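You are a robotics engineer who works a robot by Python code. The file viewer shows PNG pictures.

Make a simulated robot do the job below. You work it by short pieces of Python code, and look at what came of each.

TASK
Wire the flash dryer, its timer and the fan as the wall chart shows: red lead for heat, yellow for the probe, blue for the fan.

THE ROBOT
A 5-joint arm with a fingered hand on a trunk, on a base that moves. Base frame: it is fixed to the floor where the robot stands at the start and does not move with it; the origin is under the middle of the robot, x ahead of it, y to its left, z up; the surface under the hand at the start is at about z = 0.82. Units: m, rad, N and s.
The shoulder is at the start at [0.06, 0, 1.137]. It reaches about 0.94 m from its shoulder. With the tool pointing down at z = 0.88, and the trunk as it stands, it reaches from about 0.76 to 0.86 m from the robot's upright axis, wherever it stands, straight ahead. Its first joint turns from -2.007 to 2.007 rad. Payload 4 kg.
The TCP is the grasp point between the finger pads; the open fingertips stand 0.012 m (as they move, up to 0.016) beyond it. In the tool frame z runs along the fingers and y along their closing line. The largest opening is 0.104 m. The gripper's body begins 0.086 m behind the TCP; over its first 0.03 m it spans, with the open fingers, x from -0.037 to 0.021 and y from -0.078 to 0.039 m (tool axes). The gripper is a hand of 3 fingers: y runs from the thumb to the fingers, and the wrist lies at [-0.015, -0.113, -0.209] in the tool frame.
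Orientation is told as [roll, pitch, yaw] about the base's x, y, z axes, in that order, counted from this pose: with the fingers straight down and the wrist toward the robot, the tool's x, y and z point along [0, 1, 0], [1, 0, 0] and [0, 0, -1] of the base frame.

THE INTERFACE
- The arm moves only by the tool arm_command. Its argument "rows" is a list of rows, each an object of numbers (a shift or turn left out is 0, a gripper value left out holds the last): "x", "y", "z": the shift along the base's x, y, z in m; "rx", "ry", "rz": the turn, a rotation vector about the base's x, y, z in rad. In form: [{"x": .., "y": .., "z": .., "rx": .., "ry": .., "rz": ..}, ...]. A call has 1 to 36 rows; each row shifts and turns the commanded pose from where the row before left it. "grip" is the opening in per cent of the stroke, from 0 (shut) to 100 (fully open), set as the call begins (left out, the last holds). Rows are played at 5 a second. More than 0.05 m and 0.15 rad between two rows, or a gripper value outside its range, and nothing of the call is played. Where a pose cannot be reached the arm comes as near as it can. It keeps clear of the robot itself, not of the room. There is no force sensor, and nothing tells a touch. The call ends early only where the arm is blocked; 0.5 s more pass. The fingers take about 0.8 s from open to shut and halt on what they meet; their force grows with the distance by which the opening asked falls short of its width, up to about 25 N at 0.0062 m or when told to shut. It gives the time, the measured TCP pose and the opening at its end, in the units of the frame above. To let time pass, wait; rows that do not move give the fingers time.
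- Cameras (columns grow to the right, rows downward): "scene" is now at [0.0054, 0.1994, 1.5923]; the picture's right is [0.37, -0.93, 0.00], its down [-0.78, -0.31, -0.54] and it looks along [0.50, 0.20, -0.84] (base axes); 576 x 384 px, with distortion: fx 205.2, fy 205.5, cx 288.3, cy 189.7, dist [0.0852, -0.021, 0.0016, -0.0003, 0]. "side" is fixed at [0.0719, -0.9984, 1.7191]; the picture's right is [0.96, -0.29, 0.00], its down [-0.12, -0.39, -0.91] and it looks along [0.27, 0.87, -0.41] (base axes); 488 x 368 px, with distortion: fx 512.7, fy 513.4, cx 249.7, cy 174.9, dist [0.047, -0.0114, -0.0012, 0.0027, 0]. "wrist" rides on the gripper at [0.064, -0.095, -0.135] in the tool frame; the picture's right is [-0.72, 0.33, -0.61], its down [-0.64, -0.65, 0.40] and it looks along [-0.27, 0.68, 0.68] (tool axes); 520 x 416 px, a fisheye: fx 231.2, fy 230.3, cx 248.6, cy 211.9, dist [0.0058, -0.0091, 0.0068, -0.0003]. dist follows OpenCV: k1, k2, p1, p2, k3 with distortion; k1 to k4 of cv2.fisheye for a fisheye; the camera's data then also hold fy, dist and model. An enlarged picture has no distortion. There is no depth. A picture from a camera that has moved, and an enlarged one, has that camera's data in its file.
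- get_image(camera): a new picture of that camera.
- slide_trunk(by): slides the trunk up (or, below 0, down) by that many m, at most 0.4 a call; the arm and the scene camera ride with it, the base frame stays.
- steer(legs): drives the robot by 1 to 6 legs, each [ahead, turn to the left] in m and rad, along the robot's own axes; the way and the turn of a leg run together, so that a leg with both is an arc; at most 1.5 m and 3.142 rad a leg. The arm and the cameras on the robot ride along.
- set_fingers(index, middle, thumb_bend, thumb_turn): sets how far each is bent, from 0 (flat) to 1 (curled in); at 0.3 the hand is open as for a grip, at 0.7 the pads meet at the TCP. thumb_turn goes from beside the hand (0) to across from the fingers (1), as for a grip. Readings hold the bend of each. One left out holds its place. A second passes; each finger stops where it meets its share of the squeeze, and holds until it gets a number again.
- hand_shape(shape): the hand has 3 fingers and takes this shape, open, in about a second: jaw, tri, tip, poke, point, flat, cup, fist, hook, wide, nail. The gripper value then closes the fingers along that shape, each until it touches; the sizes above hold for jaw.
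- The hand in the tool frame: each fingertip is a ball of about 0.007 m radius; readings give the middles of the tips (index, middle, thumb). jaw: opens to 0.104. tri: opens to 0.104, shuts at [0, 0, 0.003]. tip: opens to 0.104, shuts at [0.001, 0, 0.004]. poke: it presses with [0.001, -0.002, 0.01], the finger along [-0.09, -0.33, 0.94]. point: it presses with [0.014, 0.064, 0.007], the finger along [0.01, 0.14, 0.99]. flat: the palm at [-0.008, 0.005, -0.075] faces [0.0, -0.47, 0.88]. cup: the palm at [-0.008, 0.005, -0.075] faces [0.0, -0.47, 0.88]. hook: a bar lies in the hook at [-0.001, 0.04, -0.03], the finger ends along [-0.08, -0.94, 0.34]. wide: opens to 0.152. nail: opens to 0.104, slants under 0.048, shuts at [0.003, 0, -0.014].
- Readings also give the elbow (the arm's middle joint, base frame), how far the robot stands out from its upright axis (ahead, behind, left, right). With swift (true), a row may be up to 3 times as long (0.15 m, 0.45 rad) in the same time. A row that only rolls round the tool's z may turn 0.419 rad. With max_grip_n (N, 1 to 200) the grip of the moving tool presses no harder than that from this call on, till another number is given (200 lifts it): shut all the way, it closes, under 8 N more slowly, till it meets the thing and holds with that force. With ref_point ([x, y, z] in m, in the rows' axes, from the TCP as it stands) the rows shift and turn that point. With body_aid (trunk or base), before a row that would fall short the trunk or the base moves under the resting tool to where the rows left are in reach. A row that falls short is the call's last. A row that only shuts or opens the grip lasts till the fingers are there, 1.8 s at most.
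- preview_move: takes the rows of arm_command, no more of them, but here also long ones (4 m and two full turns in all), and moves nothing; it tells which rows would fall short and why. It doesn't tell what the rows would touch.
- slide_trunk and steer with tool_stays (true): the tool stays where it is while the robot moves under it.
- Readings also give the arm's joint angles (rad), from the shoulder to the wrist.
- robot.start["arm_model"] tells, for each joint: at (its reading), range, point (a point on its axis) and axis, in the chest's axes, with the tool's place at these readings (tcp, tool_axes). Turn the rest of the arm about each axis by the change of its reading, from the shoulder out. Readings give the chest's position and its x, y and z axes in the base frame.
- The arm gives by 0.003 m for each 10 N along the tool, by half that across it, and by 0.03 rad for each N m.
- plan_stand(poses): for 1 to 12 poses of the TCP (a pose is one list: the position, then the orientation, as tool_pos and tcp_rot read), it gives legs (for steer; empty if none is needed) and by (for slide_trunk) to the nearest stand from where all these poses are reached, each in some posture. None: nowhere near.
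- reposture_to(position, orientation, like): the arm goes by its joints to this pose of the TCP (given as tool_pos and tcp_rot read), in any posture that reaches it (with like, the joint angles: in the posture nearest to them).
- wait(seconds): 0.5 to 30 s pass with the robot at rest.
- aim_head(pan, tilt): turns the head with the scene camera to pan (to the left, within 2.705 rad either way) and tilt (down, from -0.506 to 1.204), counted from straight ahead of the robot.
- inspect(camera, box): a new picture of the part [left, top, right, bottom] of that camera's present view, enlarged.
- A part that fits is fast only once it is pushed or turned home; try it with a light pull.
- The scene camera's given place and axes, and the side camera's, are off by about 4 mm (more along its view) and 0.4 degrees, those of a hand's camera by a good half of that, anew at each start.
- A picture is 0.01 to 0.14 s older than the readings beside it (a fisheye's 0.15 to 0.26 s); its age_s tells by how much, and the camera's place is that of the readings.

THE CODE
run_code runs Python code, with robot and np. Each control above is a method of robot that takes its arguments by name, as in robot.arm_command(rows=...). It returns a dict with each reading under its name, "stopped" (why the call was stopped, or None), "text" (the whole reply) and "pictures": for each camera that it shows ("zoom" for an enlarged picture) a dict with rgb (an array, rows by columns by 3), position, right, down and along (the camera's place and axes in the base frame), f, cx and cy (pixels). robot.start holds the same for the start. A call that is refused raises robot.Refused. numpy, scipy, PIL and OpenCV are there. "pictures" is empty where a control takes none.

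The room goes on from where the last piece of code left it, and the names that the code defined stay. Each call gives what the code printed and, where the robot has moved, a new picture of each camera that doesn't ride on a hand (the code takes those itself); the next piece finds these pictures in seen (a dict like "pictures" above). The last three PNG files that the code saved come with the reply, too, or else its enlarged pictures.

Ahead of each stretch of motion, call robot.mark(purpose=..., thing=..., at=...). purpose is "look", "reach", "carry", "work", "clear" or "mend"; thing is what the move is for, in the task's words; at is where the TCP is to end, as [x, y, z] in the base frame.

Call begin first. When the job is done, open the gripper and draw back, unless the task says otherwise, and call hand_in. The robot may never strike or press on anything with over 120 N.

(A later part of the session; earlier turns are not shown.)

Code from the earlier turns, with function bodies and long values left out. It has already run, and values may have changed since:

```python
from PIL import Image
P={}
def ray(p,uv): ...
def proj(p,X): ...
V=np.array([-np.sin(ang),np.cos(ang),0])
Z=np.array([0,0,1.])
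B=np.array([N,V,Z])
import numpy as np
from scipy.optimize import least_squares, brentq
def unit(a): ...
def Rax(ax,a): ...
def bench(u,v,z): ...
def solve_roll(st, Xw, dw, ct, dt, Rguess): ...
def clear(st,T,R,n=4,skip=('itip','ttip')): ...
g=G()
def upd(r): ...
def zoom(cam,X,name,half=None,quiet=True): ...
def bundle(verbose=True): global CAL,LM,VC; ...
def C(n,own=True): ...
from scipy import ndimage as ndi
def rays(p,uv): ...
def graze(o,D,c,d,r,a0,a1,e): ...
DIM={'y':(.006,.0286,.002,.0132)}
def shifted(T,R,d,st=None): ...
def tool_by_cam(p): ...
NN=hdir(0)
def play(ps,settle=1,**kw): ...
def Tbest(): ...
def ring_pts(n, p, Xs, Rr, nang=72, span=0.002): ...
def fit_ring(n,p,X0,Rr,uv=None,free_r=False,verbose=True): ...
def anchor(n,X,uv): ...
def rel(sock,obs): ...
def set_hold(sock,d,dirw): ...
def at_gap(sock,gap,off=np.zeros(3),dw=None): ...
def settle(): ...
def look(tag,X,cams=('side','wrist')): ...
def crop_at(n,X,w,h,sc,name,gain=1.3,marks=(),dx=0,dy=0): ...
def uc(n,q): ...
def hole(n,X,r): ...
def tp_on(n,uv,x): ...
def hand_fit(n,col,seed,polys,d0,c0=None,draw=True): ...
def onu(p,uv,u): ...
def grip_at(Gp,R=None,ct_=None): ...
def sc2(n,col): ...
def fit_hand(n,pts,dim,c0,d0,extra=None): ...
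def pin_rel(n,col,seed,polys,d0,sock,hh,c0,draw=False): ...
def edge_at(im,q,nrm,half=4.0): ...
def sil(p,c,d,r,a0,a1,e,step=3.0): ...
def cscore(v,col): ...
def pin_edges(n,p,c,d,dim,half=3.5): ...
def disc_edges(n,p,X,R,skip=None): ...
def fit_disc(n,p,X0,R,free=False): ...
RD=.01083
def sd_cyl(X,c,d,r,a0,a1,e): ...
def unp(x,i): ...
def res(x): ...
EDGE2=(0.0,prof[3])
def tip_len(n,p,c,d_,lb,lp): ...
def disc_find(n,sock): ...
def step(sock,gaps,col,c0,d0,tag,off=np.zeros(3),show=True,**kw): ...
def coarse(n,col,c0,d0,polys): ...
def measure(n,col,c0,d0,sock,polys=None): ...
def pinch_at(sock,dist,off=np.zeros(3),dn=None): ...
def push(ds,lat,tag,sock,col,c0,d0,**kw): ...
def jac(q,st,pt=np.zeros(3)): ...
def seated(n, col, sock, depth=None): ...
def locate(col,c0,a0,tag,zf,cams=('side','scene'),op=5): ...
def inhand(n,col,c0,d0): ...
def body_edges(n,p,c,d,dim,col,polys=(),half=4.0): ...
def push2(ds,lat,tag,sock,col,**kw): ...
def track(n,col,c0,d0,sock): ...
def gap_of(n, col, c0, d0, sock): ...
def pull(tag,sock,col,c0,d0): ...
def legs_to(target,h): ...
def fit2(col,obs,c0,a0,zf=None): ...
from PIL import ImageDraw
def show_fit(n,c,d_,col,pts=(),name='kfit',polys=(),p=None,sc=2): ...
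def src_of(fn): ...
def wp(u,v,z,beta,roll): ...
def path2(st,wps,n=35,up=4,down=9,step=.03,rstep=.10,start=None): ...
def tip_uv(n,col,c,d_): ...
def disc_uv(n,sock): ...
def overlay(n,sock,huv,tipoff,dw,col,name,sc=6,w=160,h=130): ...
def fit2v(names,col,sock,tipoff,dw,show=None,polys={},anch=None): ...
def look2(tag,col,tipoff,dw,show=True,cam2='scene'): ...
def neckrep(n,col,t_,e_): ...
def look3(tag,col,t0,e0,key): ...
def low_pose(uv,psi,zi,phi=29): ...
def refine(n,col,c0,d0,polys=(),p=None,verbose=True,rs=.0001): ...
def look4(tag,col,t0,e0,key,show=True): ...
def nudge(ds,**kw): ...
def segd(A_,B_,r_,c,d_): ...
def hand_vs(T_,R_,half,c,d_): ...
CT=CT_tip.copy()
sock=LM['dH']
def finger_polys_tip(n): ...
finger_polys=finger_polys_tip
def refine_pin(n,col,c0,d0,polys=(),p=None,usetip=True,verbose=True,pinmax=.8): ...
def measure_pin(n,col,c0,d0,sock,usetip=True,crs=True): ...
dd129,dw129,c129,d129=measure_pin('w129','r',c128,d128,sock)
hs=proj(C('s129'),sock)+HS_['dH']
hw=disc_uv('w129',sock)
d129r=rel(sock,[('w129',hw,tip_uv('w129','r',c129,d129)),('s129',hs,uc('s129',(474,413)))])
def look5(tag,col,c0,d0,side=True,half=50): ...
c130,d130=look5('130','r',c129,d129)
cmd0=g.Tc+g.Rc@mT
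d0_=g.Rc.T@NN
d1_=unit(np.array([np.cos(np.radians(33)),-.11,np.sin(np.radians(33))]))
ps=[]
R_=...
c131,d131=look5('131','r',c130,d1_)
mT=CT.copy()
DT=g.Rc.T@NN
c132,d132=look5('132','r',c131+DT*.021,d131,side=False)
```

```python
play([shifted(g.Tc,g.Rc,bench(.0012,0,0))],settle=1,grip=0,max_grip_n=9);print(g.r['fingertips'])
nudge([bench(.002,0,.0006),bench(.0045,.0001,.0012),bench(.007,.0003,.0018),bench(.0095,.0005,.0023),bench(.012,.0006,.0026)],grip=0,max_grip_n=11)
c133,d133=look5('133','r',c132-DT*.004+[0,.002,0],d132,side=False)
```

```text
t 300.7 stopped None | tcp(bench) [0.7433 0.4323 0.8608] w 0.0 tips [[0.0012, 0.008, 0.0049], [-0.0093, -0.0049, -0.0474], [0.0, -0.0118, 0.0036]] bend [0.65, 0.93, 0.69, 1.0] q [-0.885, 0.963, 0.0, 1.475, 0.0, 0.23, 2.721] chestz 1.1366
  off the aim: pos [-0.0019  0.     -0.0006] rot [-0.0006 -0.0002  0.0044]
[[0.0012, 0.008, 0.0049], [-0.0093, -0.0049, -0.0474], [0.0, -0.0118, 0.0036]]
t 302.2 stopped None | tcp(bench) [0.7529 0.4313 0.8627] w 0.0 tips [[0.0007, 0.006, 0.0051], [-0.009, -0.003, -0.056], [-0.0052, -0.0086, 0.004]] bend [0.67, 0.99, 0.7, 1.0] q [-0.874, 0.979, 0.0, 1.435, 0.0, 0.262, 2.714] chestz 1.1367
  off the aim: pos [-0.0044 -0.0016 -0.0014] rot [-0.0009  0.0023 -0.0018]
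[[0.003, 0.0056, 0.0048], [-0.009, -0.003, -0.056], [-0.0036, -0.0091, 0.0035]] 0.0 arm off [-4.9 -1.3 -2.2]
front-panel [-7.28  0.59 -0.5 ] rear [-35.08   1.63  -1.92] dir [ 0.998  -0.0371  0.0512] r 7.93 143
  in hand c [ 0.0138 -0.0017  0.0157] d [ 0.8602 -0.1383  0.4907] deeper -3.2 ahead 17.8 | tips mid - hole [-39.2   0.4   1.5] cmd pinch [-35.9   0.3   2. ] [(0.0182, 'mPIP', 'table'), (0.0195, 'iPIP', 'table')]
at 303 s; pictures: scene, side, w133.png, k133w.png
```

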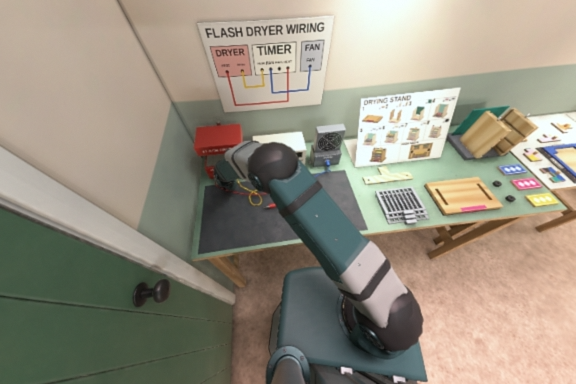

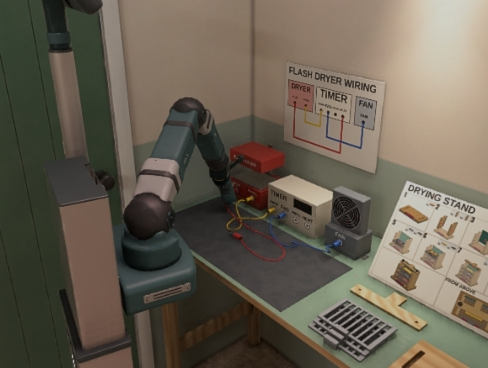

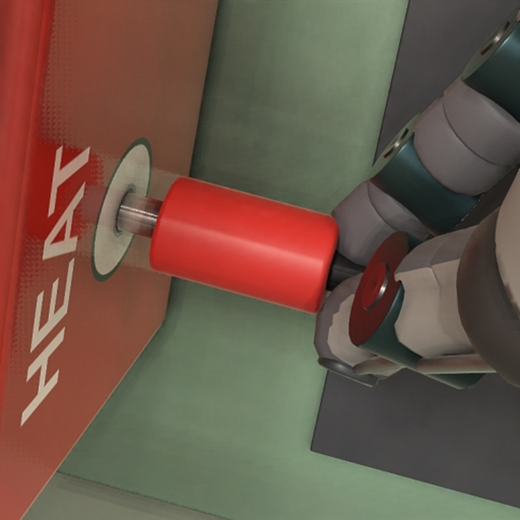

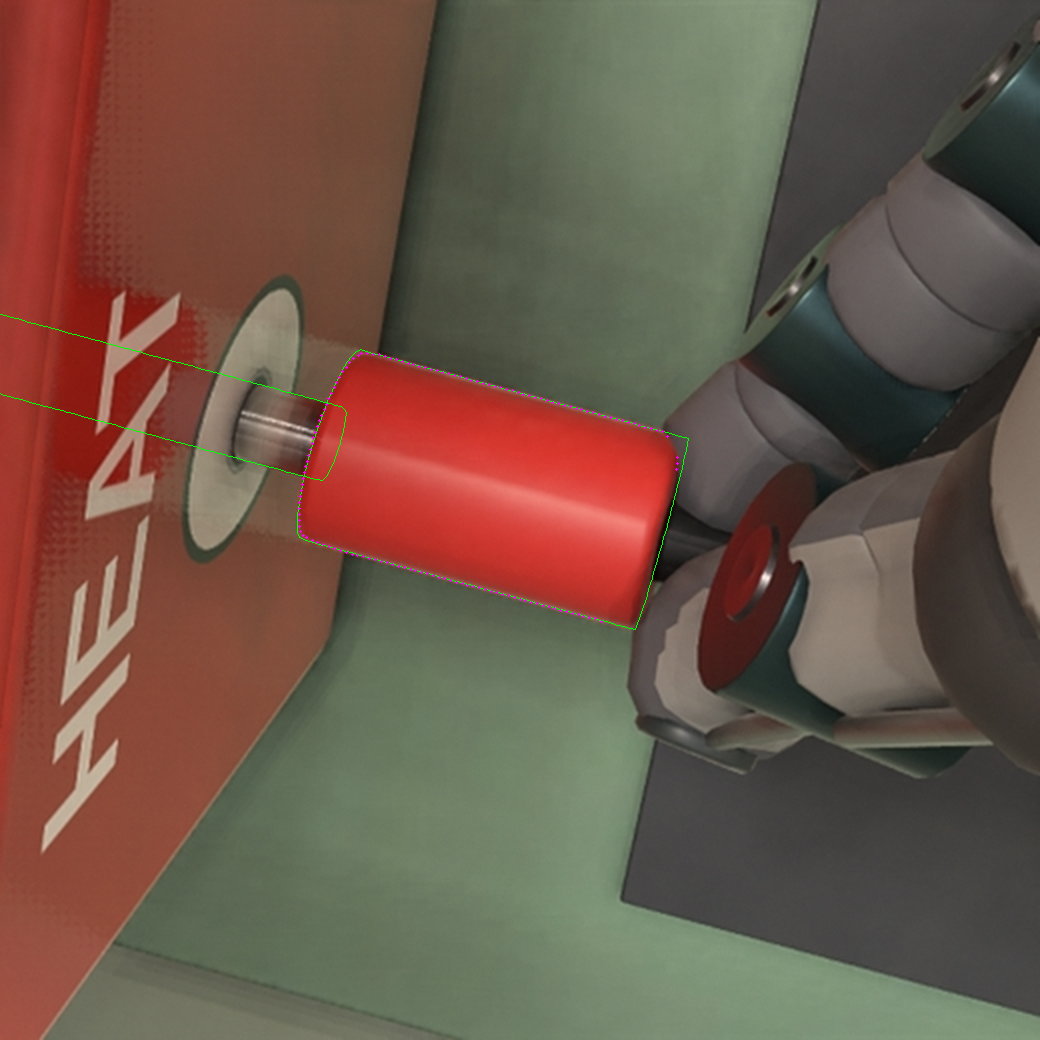

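```python
nudge([bench(.002,0,-.0001),bench(.0045,0,-.0002),bench(.007,.0001,-.0002),bench(.009,.0002,0)])
c134,d134=look5('134','r',c133,d132,side=False)
crop_at('w134',sock-.010*NN,280,220,4,'k134x',1.1,dx=10)
```

```text
t 304.2 stopped None | tcp(bench) [0.7594 0.4302 0.8645] w 0.0 tips [[0.0015, 0.0015, 0.0047], [-0.0088, -0.0029, -0.0546], [-0.0058, -0.0086, 0.0055]] bend [0.7, 0.98, 0.7, 1.0] q [-0.867, 0.993, 0.0, 1.398, 0.0, 0.295, 2.707] chestz 1.1387
  off the aim: pos [-0.0069 -0.0029  0.0004] rot [-0.0033  0.0088 -0.0011]
[[0.0015, 0.0015, 0.0047], [-0.0092, -0.0029, -0.0531], [-0.0058, -0.0086, 0.0055]] 0.0 arm off [-6.8 -2.8  0.2]
front-panel [-1.96  0.33  0.25] rear [-29.81   0.57   1.03] dir [ 0.9996 -0.0085 -0.0277] r 7.86 139
  in hand c [ 0.0134 -0.0033  0.015 ] d [ 0.8324 -0.0892  0.547 ] deeper -0.5 ahead 18.3 | tips mid - hole [-34.1   1.8   2.7] cmd pinch [-26.9   0.5   2. ] [(0.017, 'iMCP', 'plug_dP'), (0.0201, 'mPIP', 'table')]
k134x crop origin 43 102 scale 4
at 305 s; pictures: scene, side, w134.png, k134w.png, k134x.png
```

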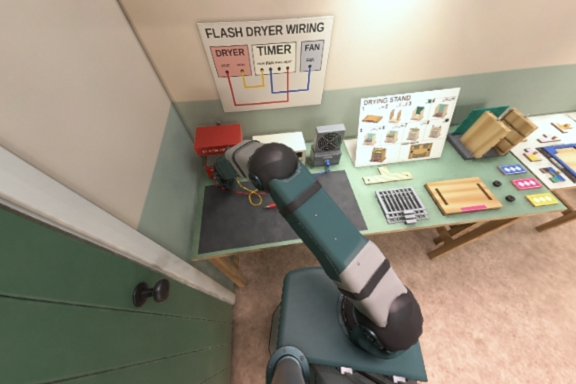

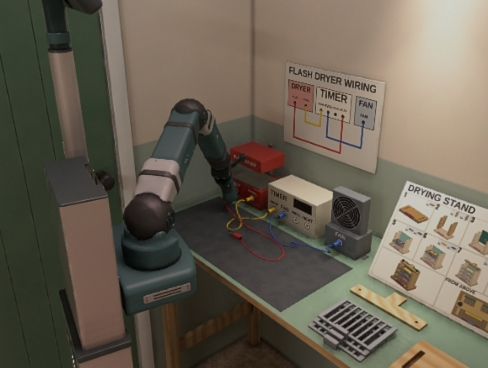

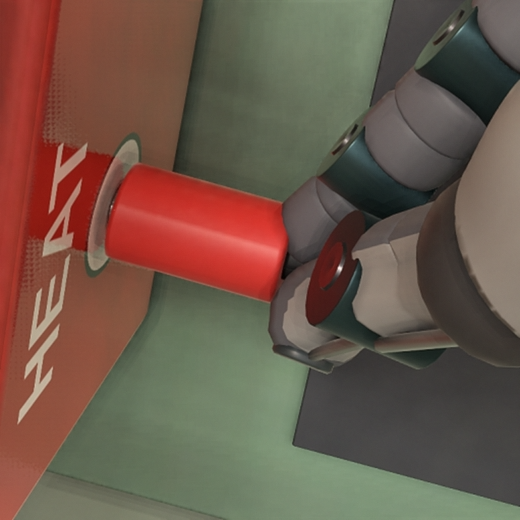

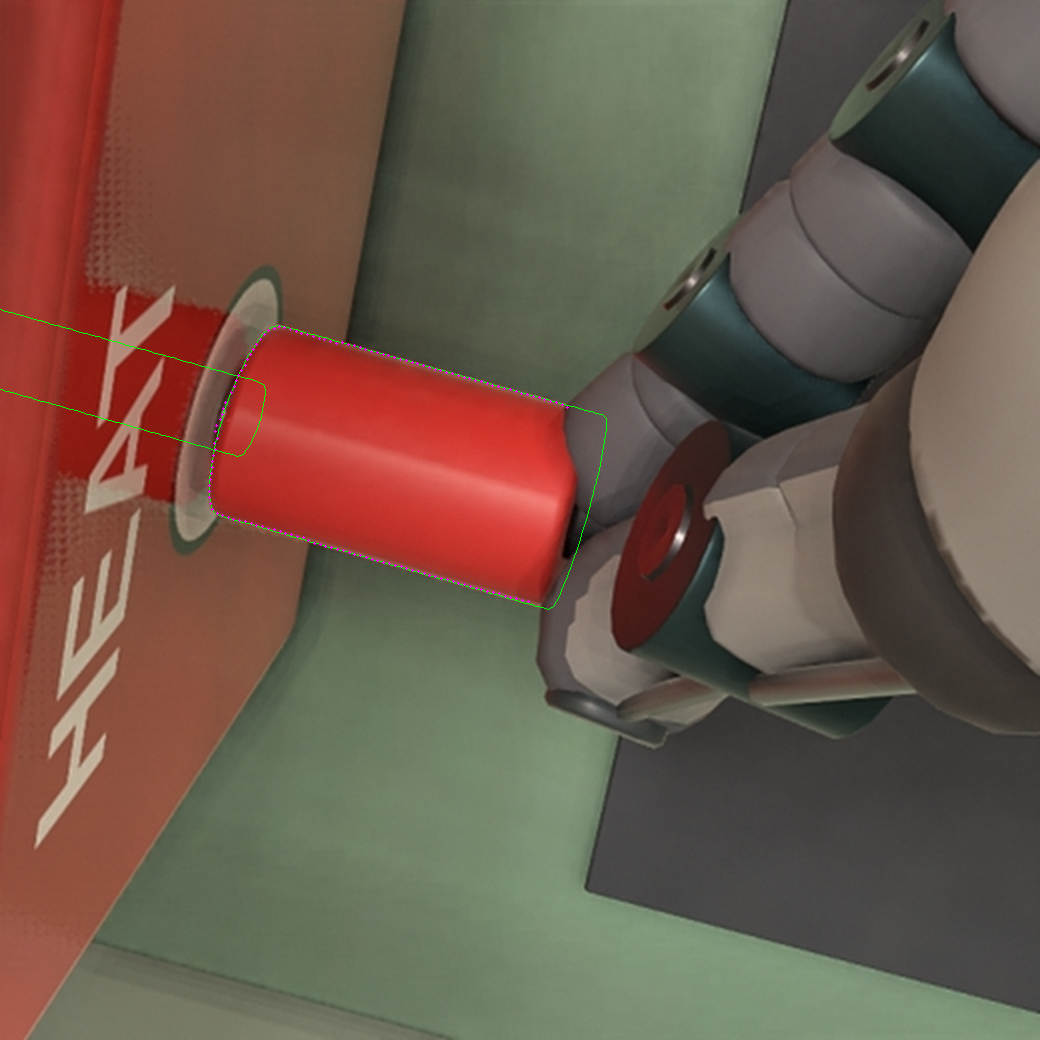

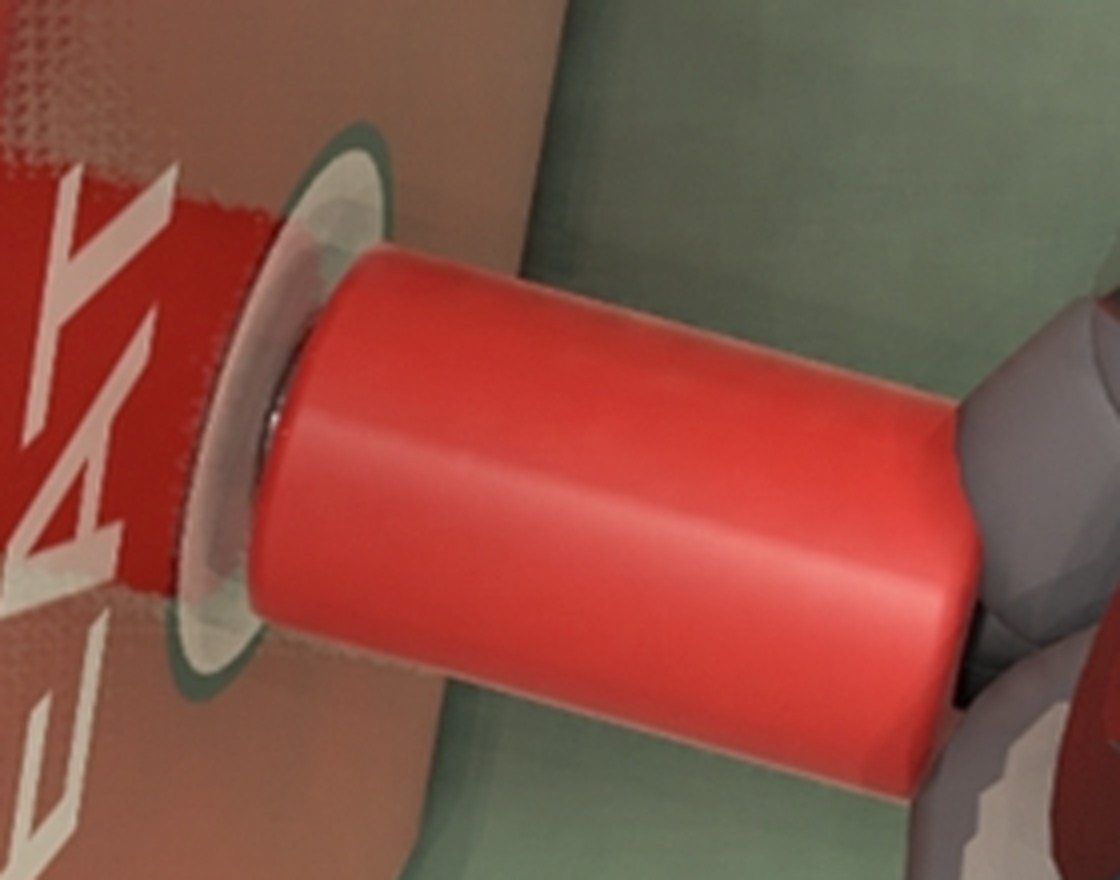

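```python
nudge([bench(.0015,.0001,-.0002),bench(.003,.0003,-.0004),bench(.004,.0004,-.0005)])
c135,d135=look5('135','r',c134,d134,side=False)
crop_at('w135',sock-.010*NN,280,220,4,'k135x',1.1,dx=10)
```

```text
t 305.5 stopped None | tcp(bench) [0.7615 0.4299 0.8625] w 0.0 tips [[0.0015, 0.0015, 0.0047], [-0.0092, -0.0029, -0.0531], [-0.0053, -0.0098, 0.0053]] bend [0.7, 0.97, 0.7, 1.0] q [-0.866, 1.0, 0.0, 1.388, 0.0, 0.302, 2.705] chestz 1.1386
  off the aim: pos [-0.0088 -0.0036 -0.0011] rot [-0.0035  0.0092  0.0009]
[[0.0015, 0.0015, 0.0047], [-0.0092, -0.0029, -0.0531], [-0.0052, -0.0093, 0.0055]] 0.0 arm off [-9.1 -2.8 -0.6]
front-panel [-0.54  0.46  0.26] rear [-28.39   0.77   1.06] dir [ 0.9995 -0.0111 -0.0285] r 7.85 132
  in hand c [ 0.0131 -0.0036  0.0141] d [ 0.8345 -0.0853  0.5444] deeper -0.0 ahead 17.4 | tips mid - hole [-31.8   2.2   2.3] cmd pinch [-22.9   0.9   1.5] [(0.0148, 'iMCP', 'plug_dP'), (0.0182, 'mPIP', 'table')]
k135x crop origin 39 101 scale 4
at 306 s; pictures: scene, side, w135.png, k135w.png, k135x.png
```

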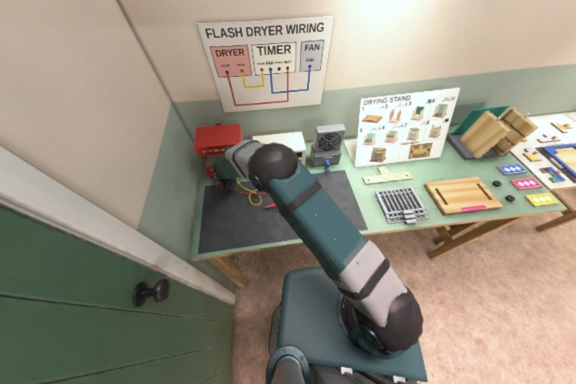

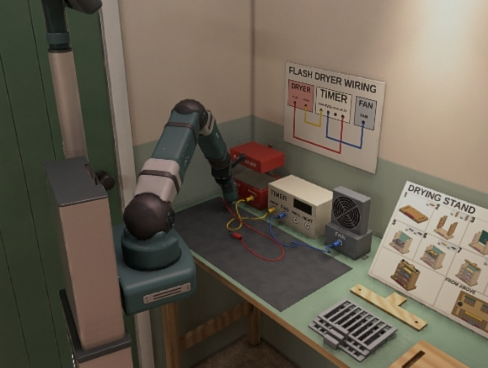

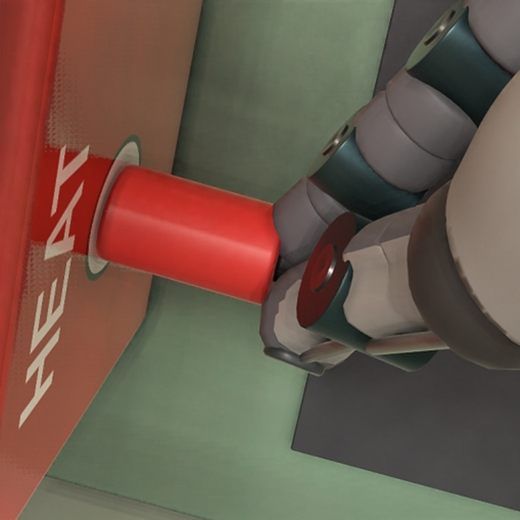

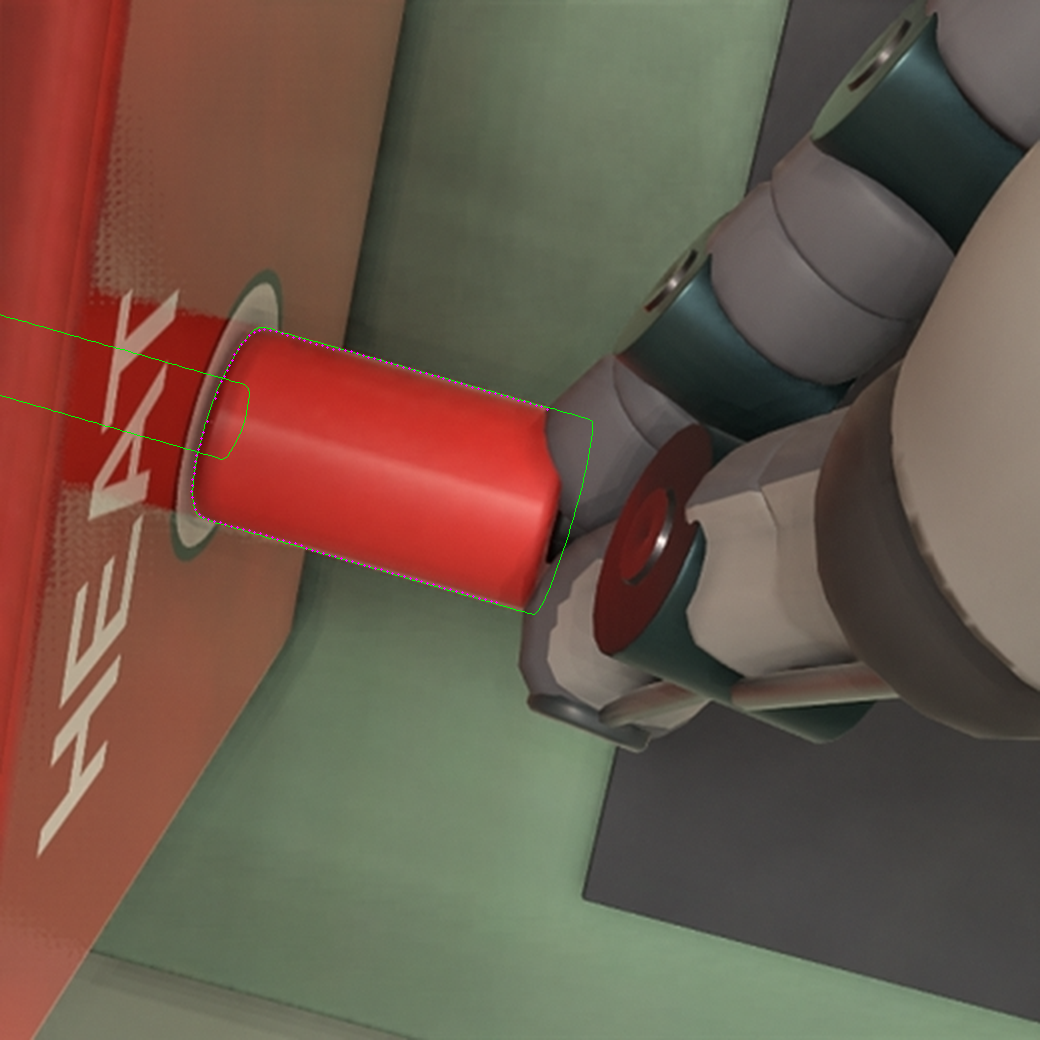

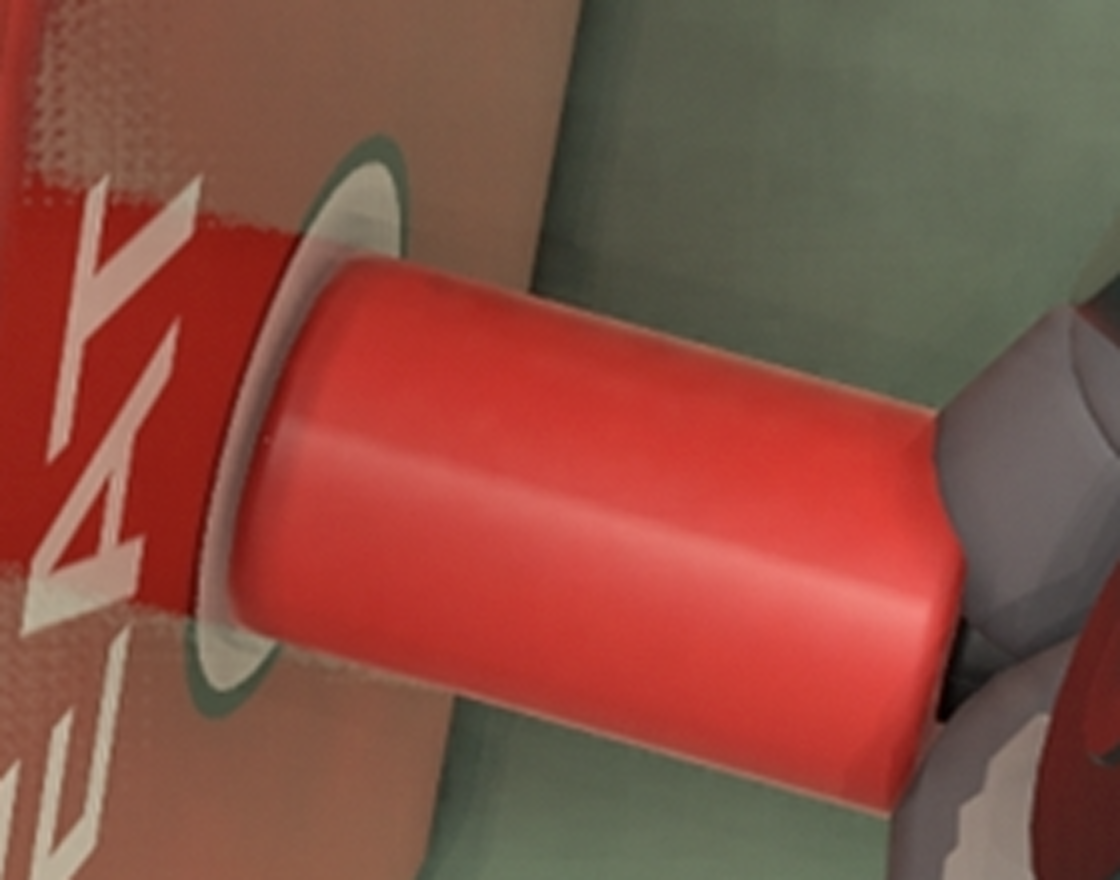

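```python
nudge([bench(.0008,-.0006,-.0007),bench(.0018,-.0011,-.0013)])
c136,d136=look5('136','r',c135,d135,side=False)
crop_at('w136',sock-.010*NN,280,220,4,'k136x',1.1,dx=10)
```

```text
t 306.7 stopped None | tcp(bench) [0.7618 0.4299 0.8621] w 0.0 tips [[0.0015, 0.0015, 0.0047], [-0.0092, -0.0029, -0.0531], [-0.0049, -0.0094, 0.0052]] bend [0.7, 0.97, 0.7, 1.0] q [-0.864, 1.004, 0.0, 1.382, 0.0, 0.302, 2.702] chestz 1.1375
  off the aim: pos [-0.0103 -0.0025 -0.0002] rot [-0.0041  0.0072 -0.0024]
[[0.0015, 0.0015, 0.0047], [-0.0092, -0.0029, -0.0531], [-0.0049, -0.0094, 0.0052]] 0.0 arm off [-10.6  -1.8  -0.1]
front-panel [-0.51  0.33  0.2 ] rear [-28.36   0.46   0.83] dir [ 0.9997 -0.0048 -0.0227] r 7.85 129
  in hand c [ 0.0129 -0.0042  0.0139] d [ 0.8313 -0.0923  0.5482] deeper 0.1 ahead 17.0 | tips mid - hole [-31.4   1.7   1.8] cmd pinch [-21.1  -0.2   0.2] [(0.0144, 'iMCP', 'plug_dP'), (0.0177, 'mPIP', 'table')]
k136x crop origin 42 98 scale 4
at 307 s; pictures: scene, side, w136.png, k136w.png, k136x.png
```

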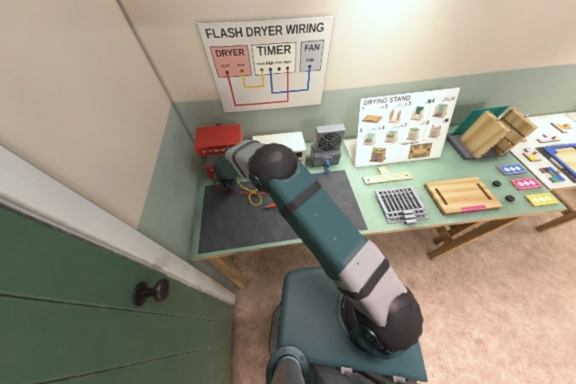

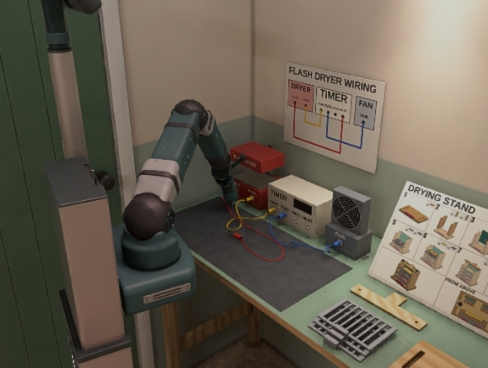

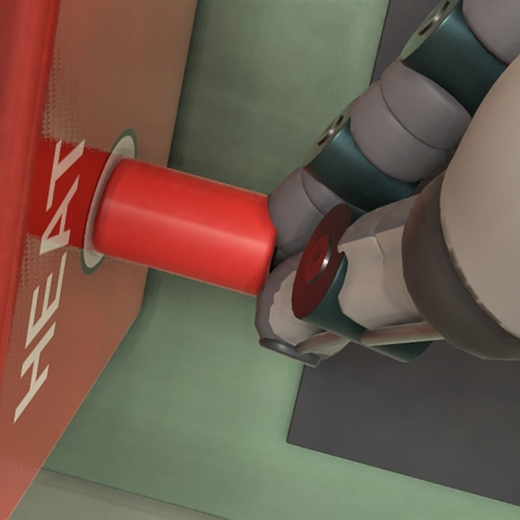

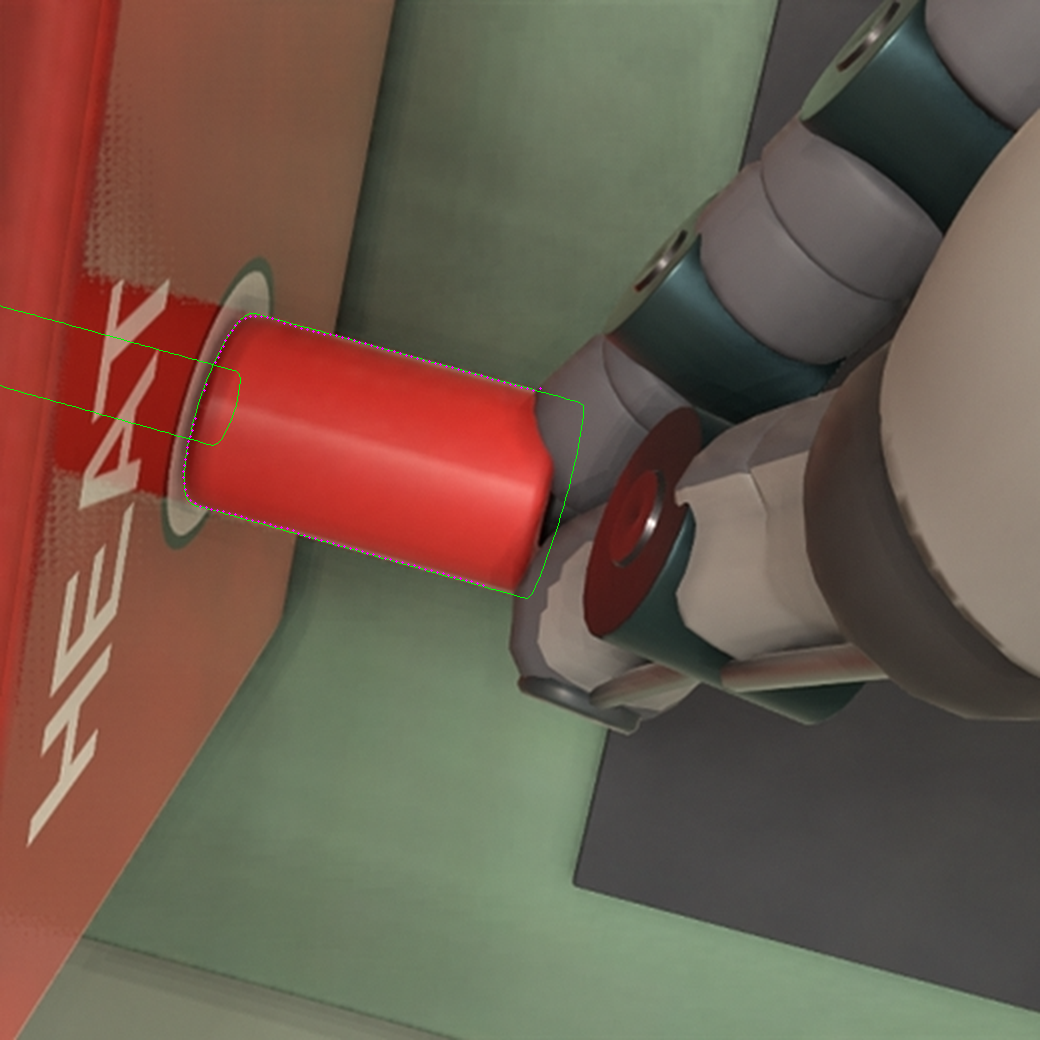

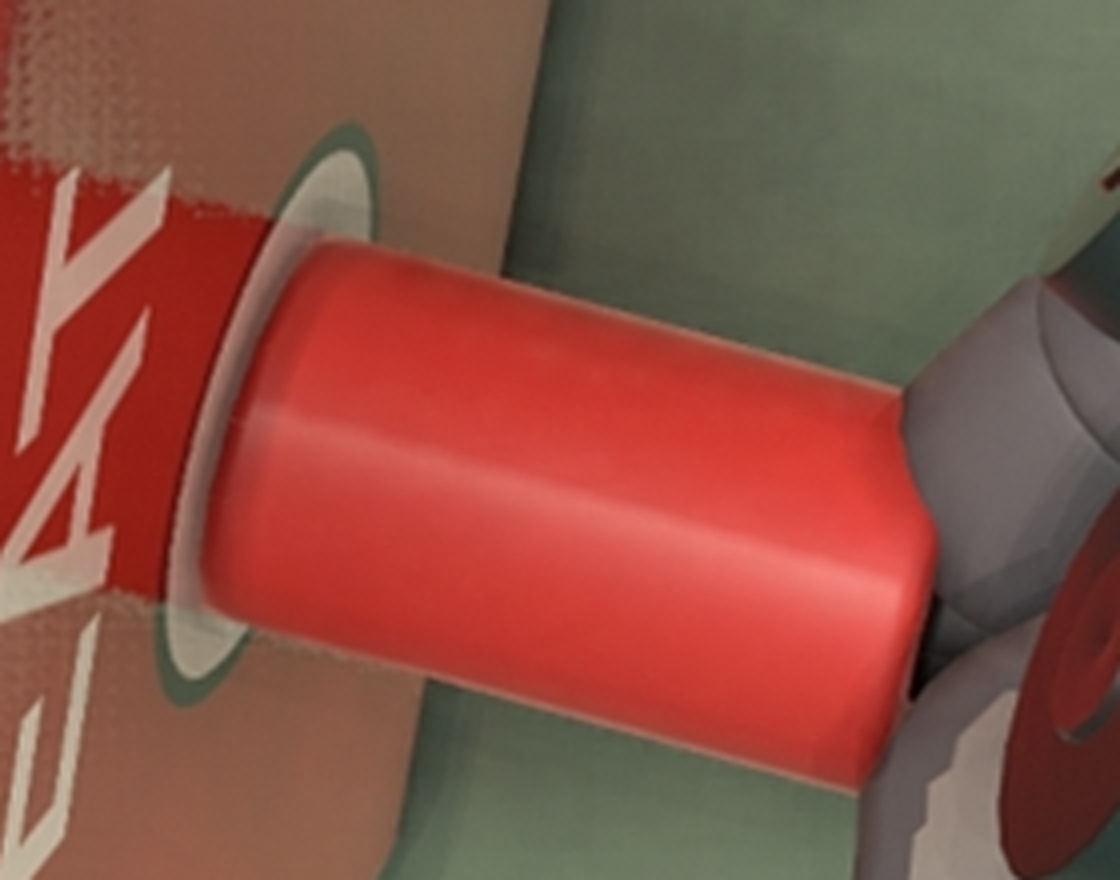

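```python
def seam(n,col,sock_,name=None):
    p=C(n,False);o_,dd=ray(p,disc_find(n,sock_));X0=o_+dd*((sock_-o_)@dd);Xs,_,k=fit_disc(n,p,X0,RD)
    w=p['position']-Xs;w=unit(w-(w@NN)*NN);r_=DIM[col][0];ss=np.arange(-.004,.00401,.0002);im=P[n]['rgb'].astype(float);out=[]
    for s_ in ss:
        v=[]
        for a in np.linspace(-.35,.35,9):
            q=proj(p,Xs+Rax(NN,a)@w*r_-NN*s_);v.append([ndi.map_coordinates(im[...,k],[[q[1]],[q[0]]],order=1)[0] for k in range(3)])
        out.append(np.mean(v,0))
    out=np.array(out);print(n,'disc pts',k)
    for s_,v in zip(ss,out):
        if -.0027<s_<.0027: print(f'{s_*1000:5.1f}:{v[0]:.0f}/{v[1]:.0f}/{v[2]:.0f}',end=' ')
    print()
    if name:
        sc=6;u,v=proj(p,Xs).astype(int);x0,y0=max(u-80,0),v-85;I=Image.fromarray(P[n]['rgb'][y0:y0+170,x0:x0+160]).resize((960,1020),Image.BICUBIC);dr=ImageDraw.Draw(I)
        for rr_,colr in ((RD,(0,255,255)),(r_,(255,255,0))):
            for a in np.linspace(0,6.28,90):
                x=(proj(p,Xs+(np.cos(a)*V+np.sin(a)*Z)*rr_)-[x0,y0]+.5)*sc;dr.ellipse([x[0]-1,x[1]-1,x[0]+1,x[1]+1],fill=colr)
        I.save(name+'.png')
seam('w134','r',sock);seam('w136','r',sock,'kseam1');seam('w117','b',LM['tF'],'kseam2');seam('w116','b',LM['tF']);seam('w57','y',LM['tP'],'kseam3');seam('w44','y',LM['dP'])
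```

```text
w134 disc pts 35
 -2.6:140/25/17  -2.4:140/25/17  -2.2:140/25/17  -2.0:139/25/18  -1.8:138/26/18  -1.6:138/29/21  -1.4:138/35/28  -1.2:129/42/34  -1.0:108/42/33  -0.8:132/82/71  -0.6:167/123/110  -0.4:148/109/96  -0.2:129/95/84   0.0:118/87/77   0.2:109/80/70   0.4:105/76/67   0.6:105/76/67   0.8:105/76/66   1.0:104/76/67   1.2:101/73/65   1.4:82/54/47   1.6:76/43/36   1.8:102/48/42   2.0:128/38/31   2.2:152/34/28   2.4:170/41/34   2.6:183/53/46 
w136 disc pts 34
 -2.6:143/26/18  -2.4:143/26/18  -2.2:143/26/18  -2.0:143/26/18  -1.8:143/26/18  -1.6:142/26/18  -1.4:140/26/18  -1.2:132/27/20  -1.0:105/17/11  -0.8:115/48/41  -0.6:155/103/93  -0.4:144/100/89  -0.2:125/86/76   0.0:104/69/61   0.2:98/60/52   0.4:96/42/36   0.6:101/23/18   0.8:117/24/19   1.0:137/35/30   1.2:154/49/44   1.4:159/53/47   1.6:162/53/47   1.8:167/54/48   2.0:172/56/49   2.2:180/58/51   2.4:188/61/53   2.6:192/62/54 
w117 disc pts 37
 -2.6:68/73/93  -2.4:84/85/101  -2.2:82/83/98  -2.0:82/82/97  -1.8:81/82/97  -1.6:80/81/97  -1.4:77/81/99  -1.2:38/47/71  -1.0:41/51/74  -0.8:83/87/104  -0.6:80/81/95  -0.4:74/74/86  -0.2:66/69/82   0.0:38/48/71   0.2:17/36/69   0.4:20/41/78   0.6:35/53/90   0.8:53/68/105   1.0:56/70/108   1.2:57/72/111   1.4:58/74/115   1.6:60/77/120   1.8:63/81/128   2.0:66/85/134   2.2:66/85/135   2.4:66/85/136   2.6:66/86/136 
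w116 disc pts 38
 -2.6:69/73/91  -2.4:79/80/95  -2.2:77/78/92  -2.0:77/77/92  -1.8:76/77/92  -1.6:75/77/92  -1.4:73/77/94  -1.2:34/43/66  -1.0:38/47/69  -0.8:78/82/98  -0.6:75/77/90  -0.4:69/70/82  -0.2:57/57/66   0.0:54/53/58   0.2:44/49/61   0.4:19/34/62   0.6:19/40/77   0.8:29/48/87   1.0:47/63/101   1.2:53/68/105   1.4:54/69/108   1.6:56/72/113   1.8:59/76/120   2.0:62/79/126   2.2:62/80/128   2.4:62/80/128   2.6:61/81/129 
w57 disc pts 51
 -2.6:156/126/72  -2.4:155/125/72  -2.2:155/125/71  -2.0:155/124/70  -1.8:115/85/26  -1.6:107/78/20  -1.4:154/126/75  -1.2:159/132/85  -1.0:154/127/82  -0.8:147/121/80  -0.6:137/113/76  -0.4:124/103/70  -0.2:116/93/54   0.0:115/87/23   0.2:125/92/8   0.4:140/104/15   0.6:157/119/31   0.8:166/127/37   1.0:172/132/38   1.2:177/136/38   1.4:183/142/39   1.6:194/150/40   1.8:204/158/43   2.0:209/162/43   2.2:210/163/42   2.4:211/163/43   2.6:212/164/43 
w44 disc pts 52
 -2.6:148/84/6  -2.4:147/84/6  -2.2:147/84/7  -2.0:139/85/8  -1.8:116/78/5  -1.6:121/92/29  -1.4:172/144/91  -1.2:171/144/94  -1.0:165/139/91  -0.8:158/132/87  -0.6:148/124/83  -0.4:133/110/74  -0.2:115/94/59   0.0:107/82/31   0.2:117/86/10   0.4:132/98/4   0.6:154/117/16   0.8:171/132/29   1.0:178/138/32   1.2:184/142/32   1.4:191/147/33   1.6:202/156/35   1.8:214/166/38   2.0:219/171/39   2.2:220/172/38   2.4:221/173/39   2.6:222/175/40
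at 307 s; pictures: kseam1.png, kseam2.png, kseam3.png
```

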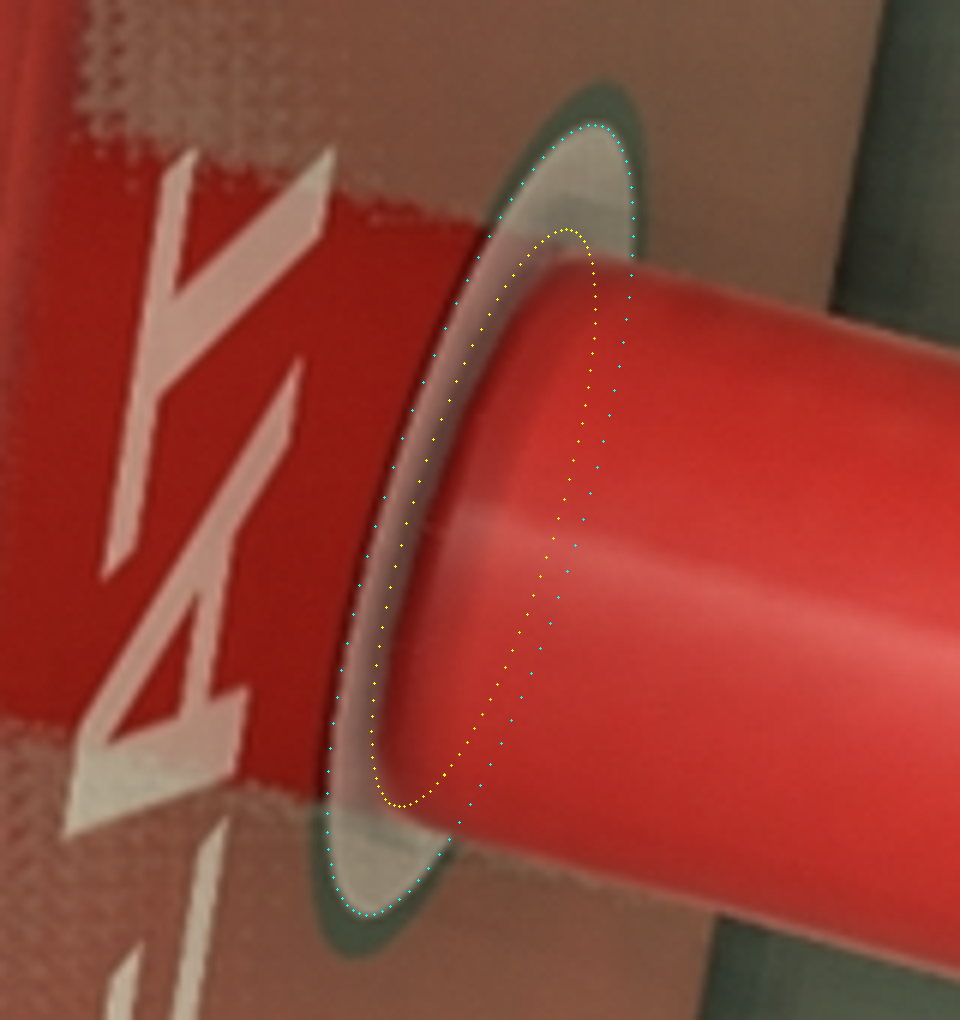

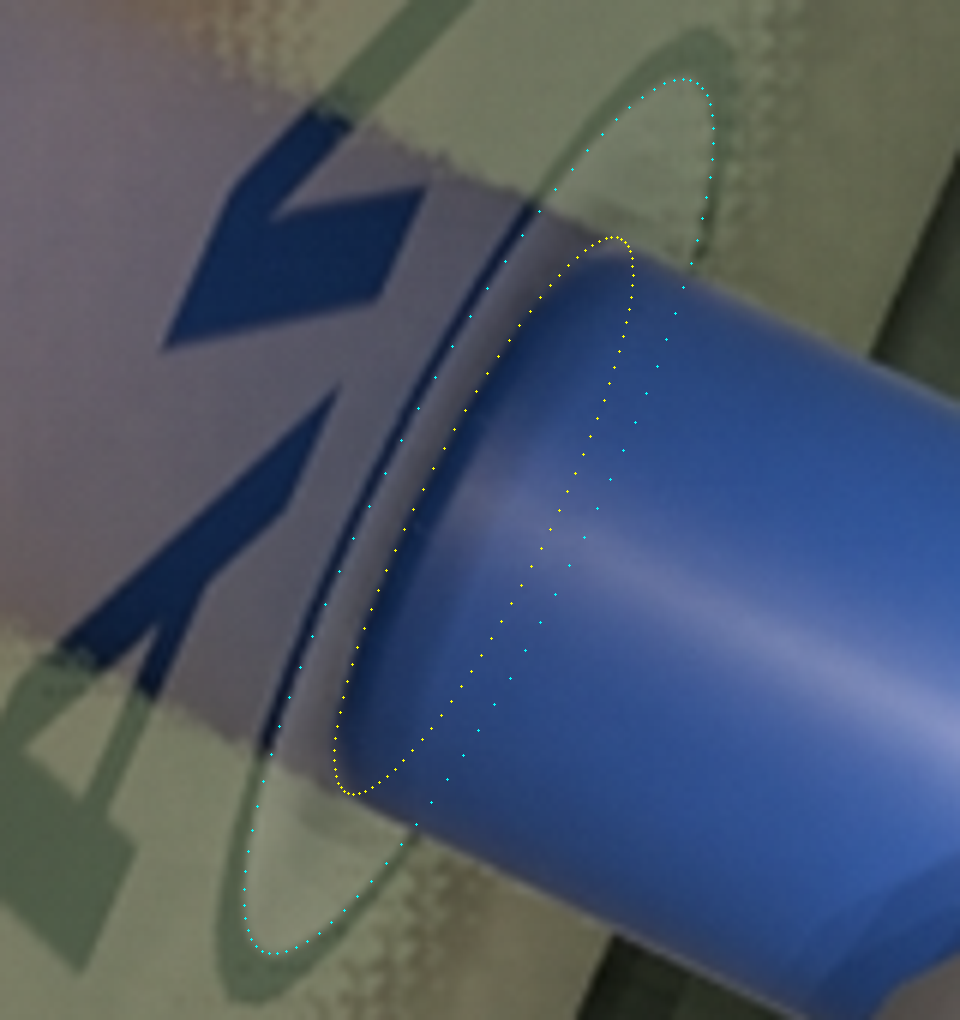

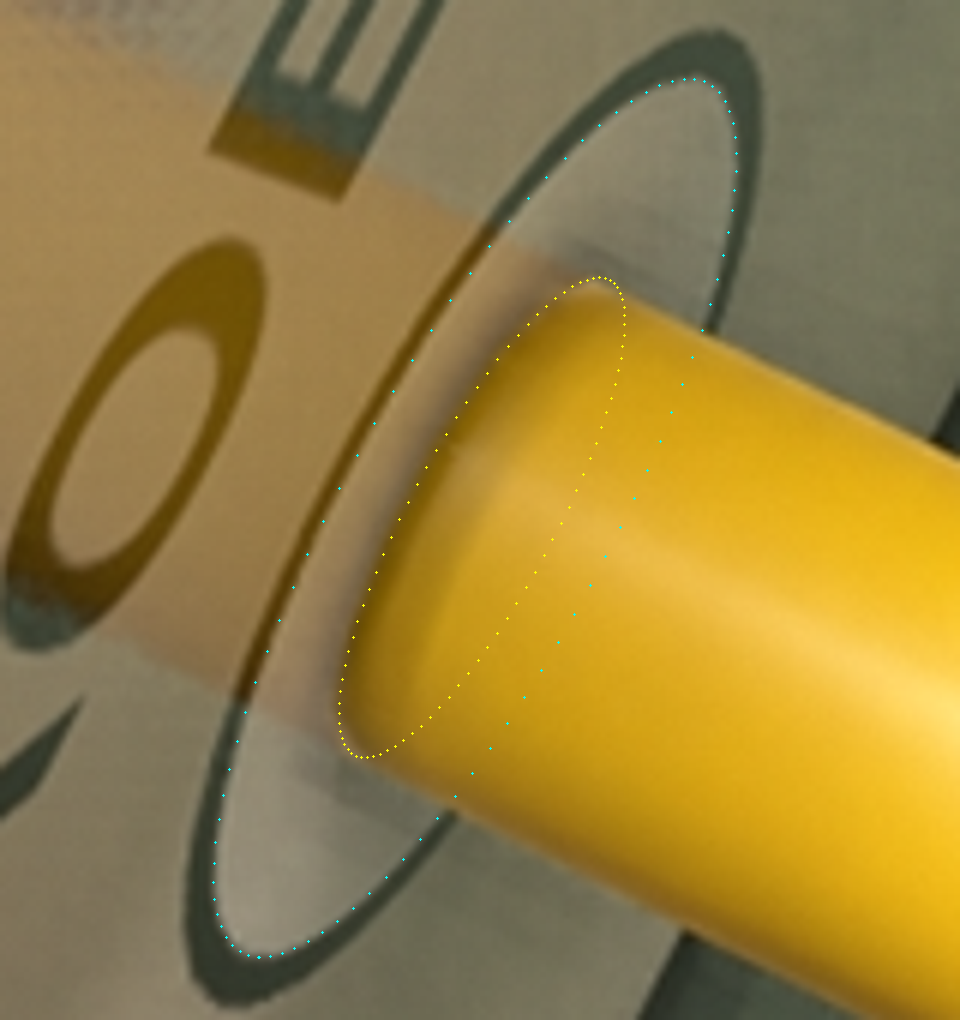

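```python
nudge([bench(0,-.0009,.0007),bench(.0003,-.0017,.0014)])
c137,d137=look5('137','r',c136,d136,side=False)
seam('w137','r',sock,'kseam1')
```

```text
t 307.9 stopped None | tcp(bench) [0.762  0.4294 0.8624] w 0.0 tips [[0.0015, 0.0015, 0.0047], [-0.0092, -0.0029, -0.0531], [-0.0049, -0.0094, 0.0052]] bend [0.7, 0.97, 0.7, 1.0] q [-0.864, 1.004, 0.0, 1.382, 0.0, 0.307, 2.695] chestz 1.1374
  off the aim: pos [-0.0104 -0.0013 -0.0013] rot [-0.0036  0.0081  0.0044]
[[0.0015, 0.0015, 0.0047], [-0.0092, -0.0029, -0.0531], [-0.0049, -0.0094, 0.0052]] 0.0 arm off [-10.9  -1.   -1.5]
front-panel [-0.52  0.19  0.23] rear [-28.36  -0.04   1.23] dir [ 0.9993  0.0083 -0.0357] r 7.84 132
  in hand c [ 0.0127 -0.0041  0.0138] d [ 0.8248 -0.088   0.5585] deeper 0.3 ahead 16.8 | tips mid - hole [-31.3   1.2   2.1] cmd pinch [-20.8  -1.9   1.6] [(0.0139, 'iMCP', 'plug_dP'), (0.0183, 'mPIP', 'table')]
w137 disc pts 32
 -2.6:136/24/17  -2.4:135/24/17  -2.2:135/24/17  -2.0:135/24/16  -1.8:135/24/16  -1.6:134/24/16  -1.4:131/24/17  -1.2:124/25/18  -1.0:99/17/11  -0.8:112/49/42  -0.6:147/98/88  -0.4:132/90/80  -0.2:113/76/68   0.0:100/64/57   0.2:95/48/42   0.4:90/22/18   0.6:102/19/14   0.8:119/27/22   1.0:138/42/37   1.2:147/49/43   1.4:150/49/44   1.6:153/50/44   1.8:157/50/44   2.0:163/52/46   2.2:171/54/48   2.4:178/57/50   2.6:181/57/50
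at 308 s; pictures: scene, side, w137.png, k137w.png, kseam1.png
```

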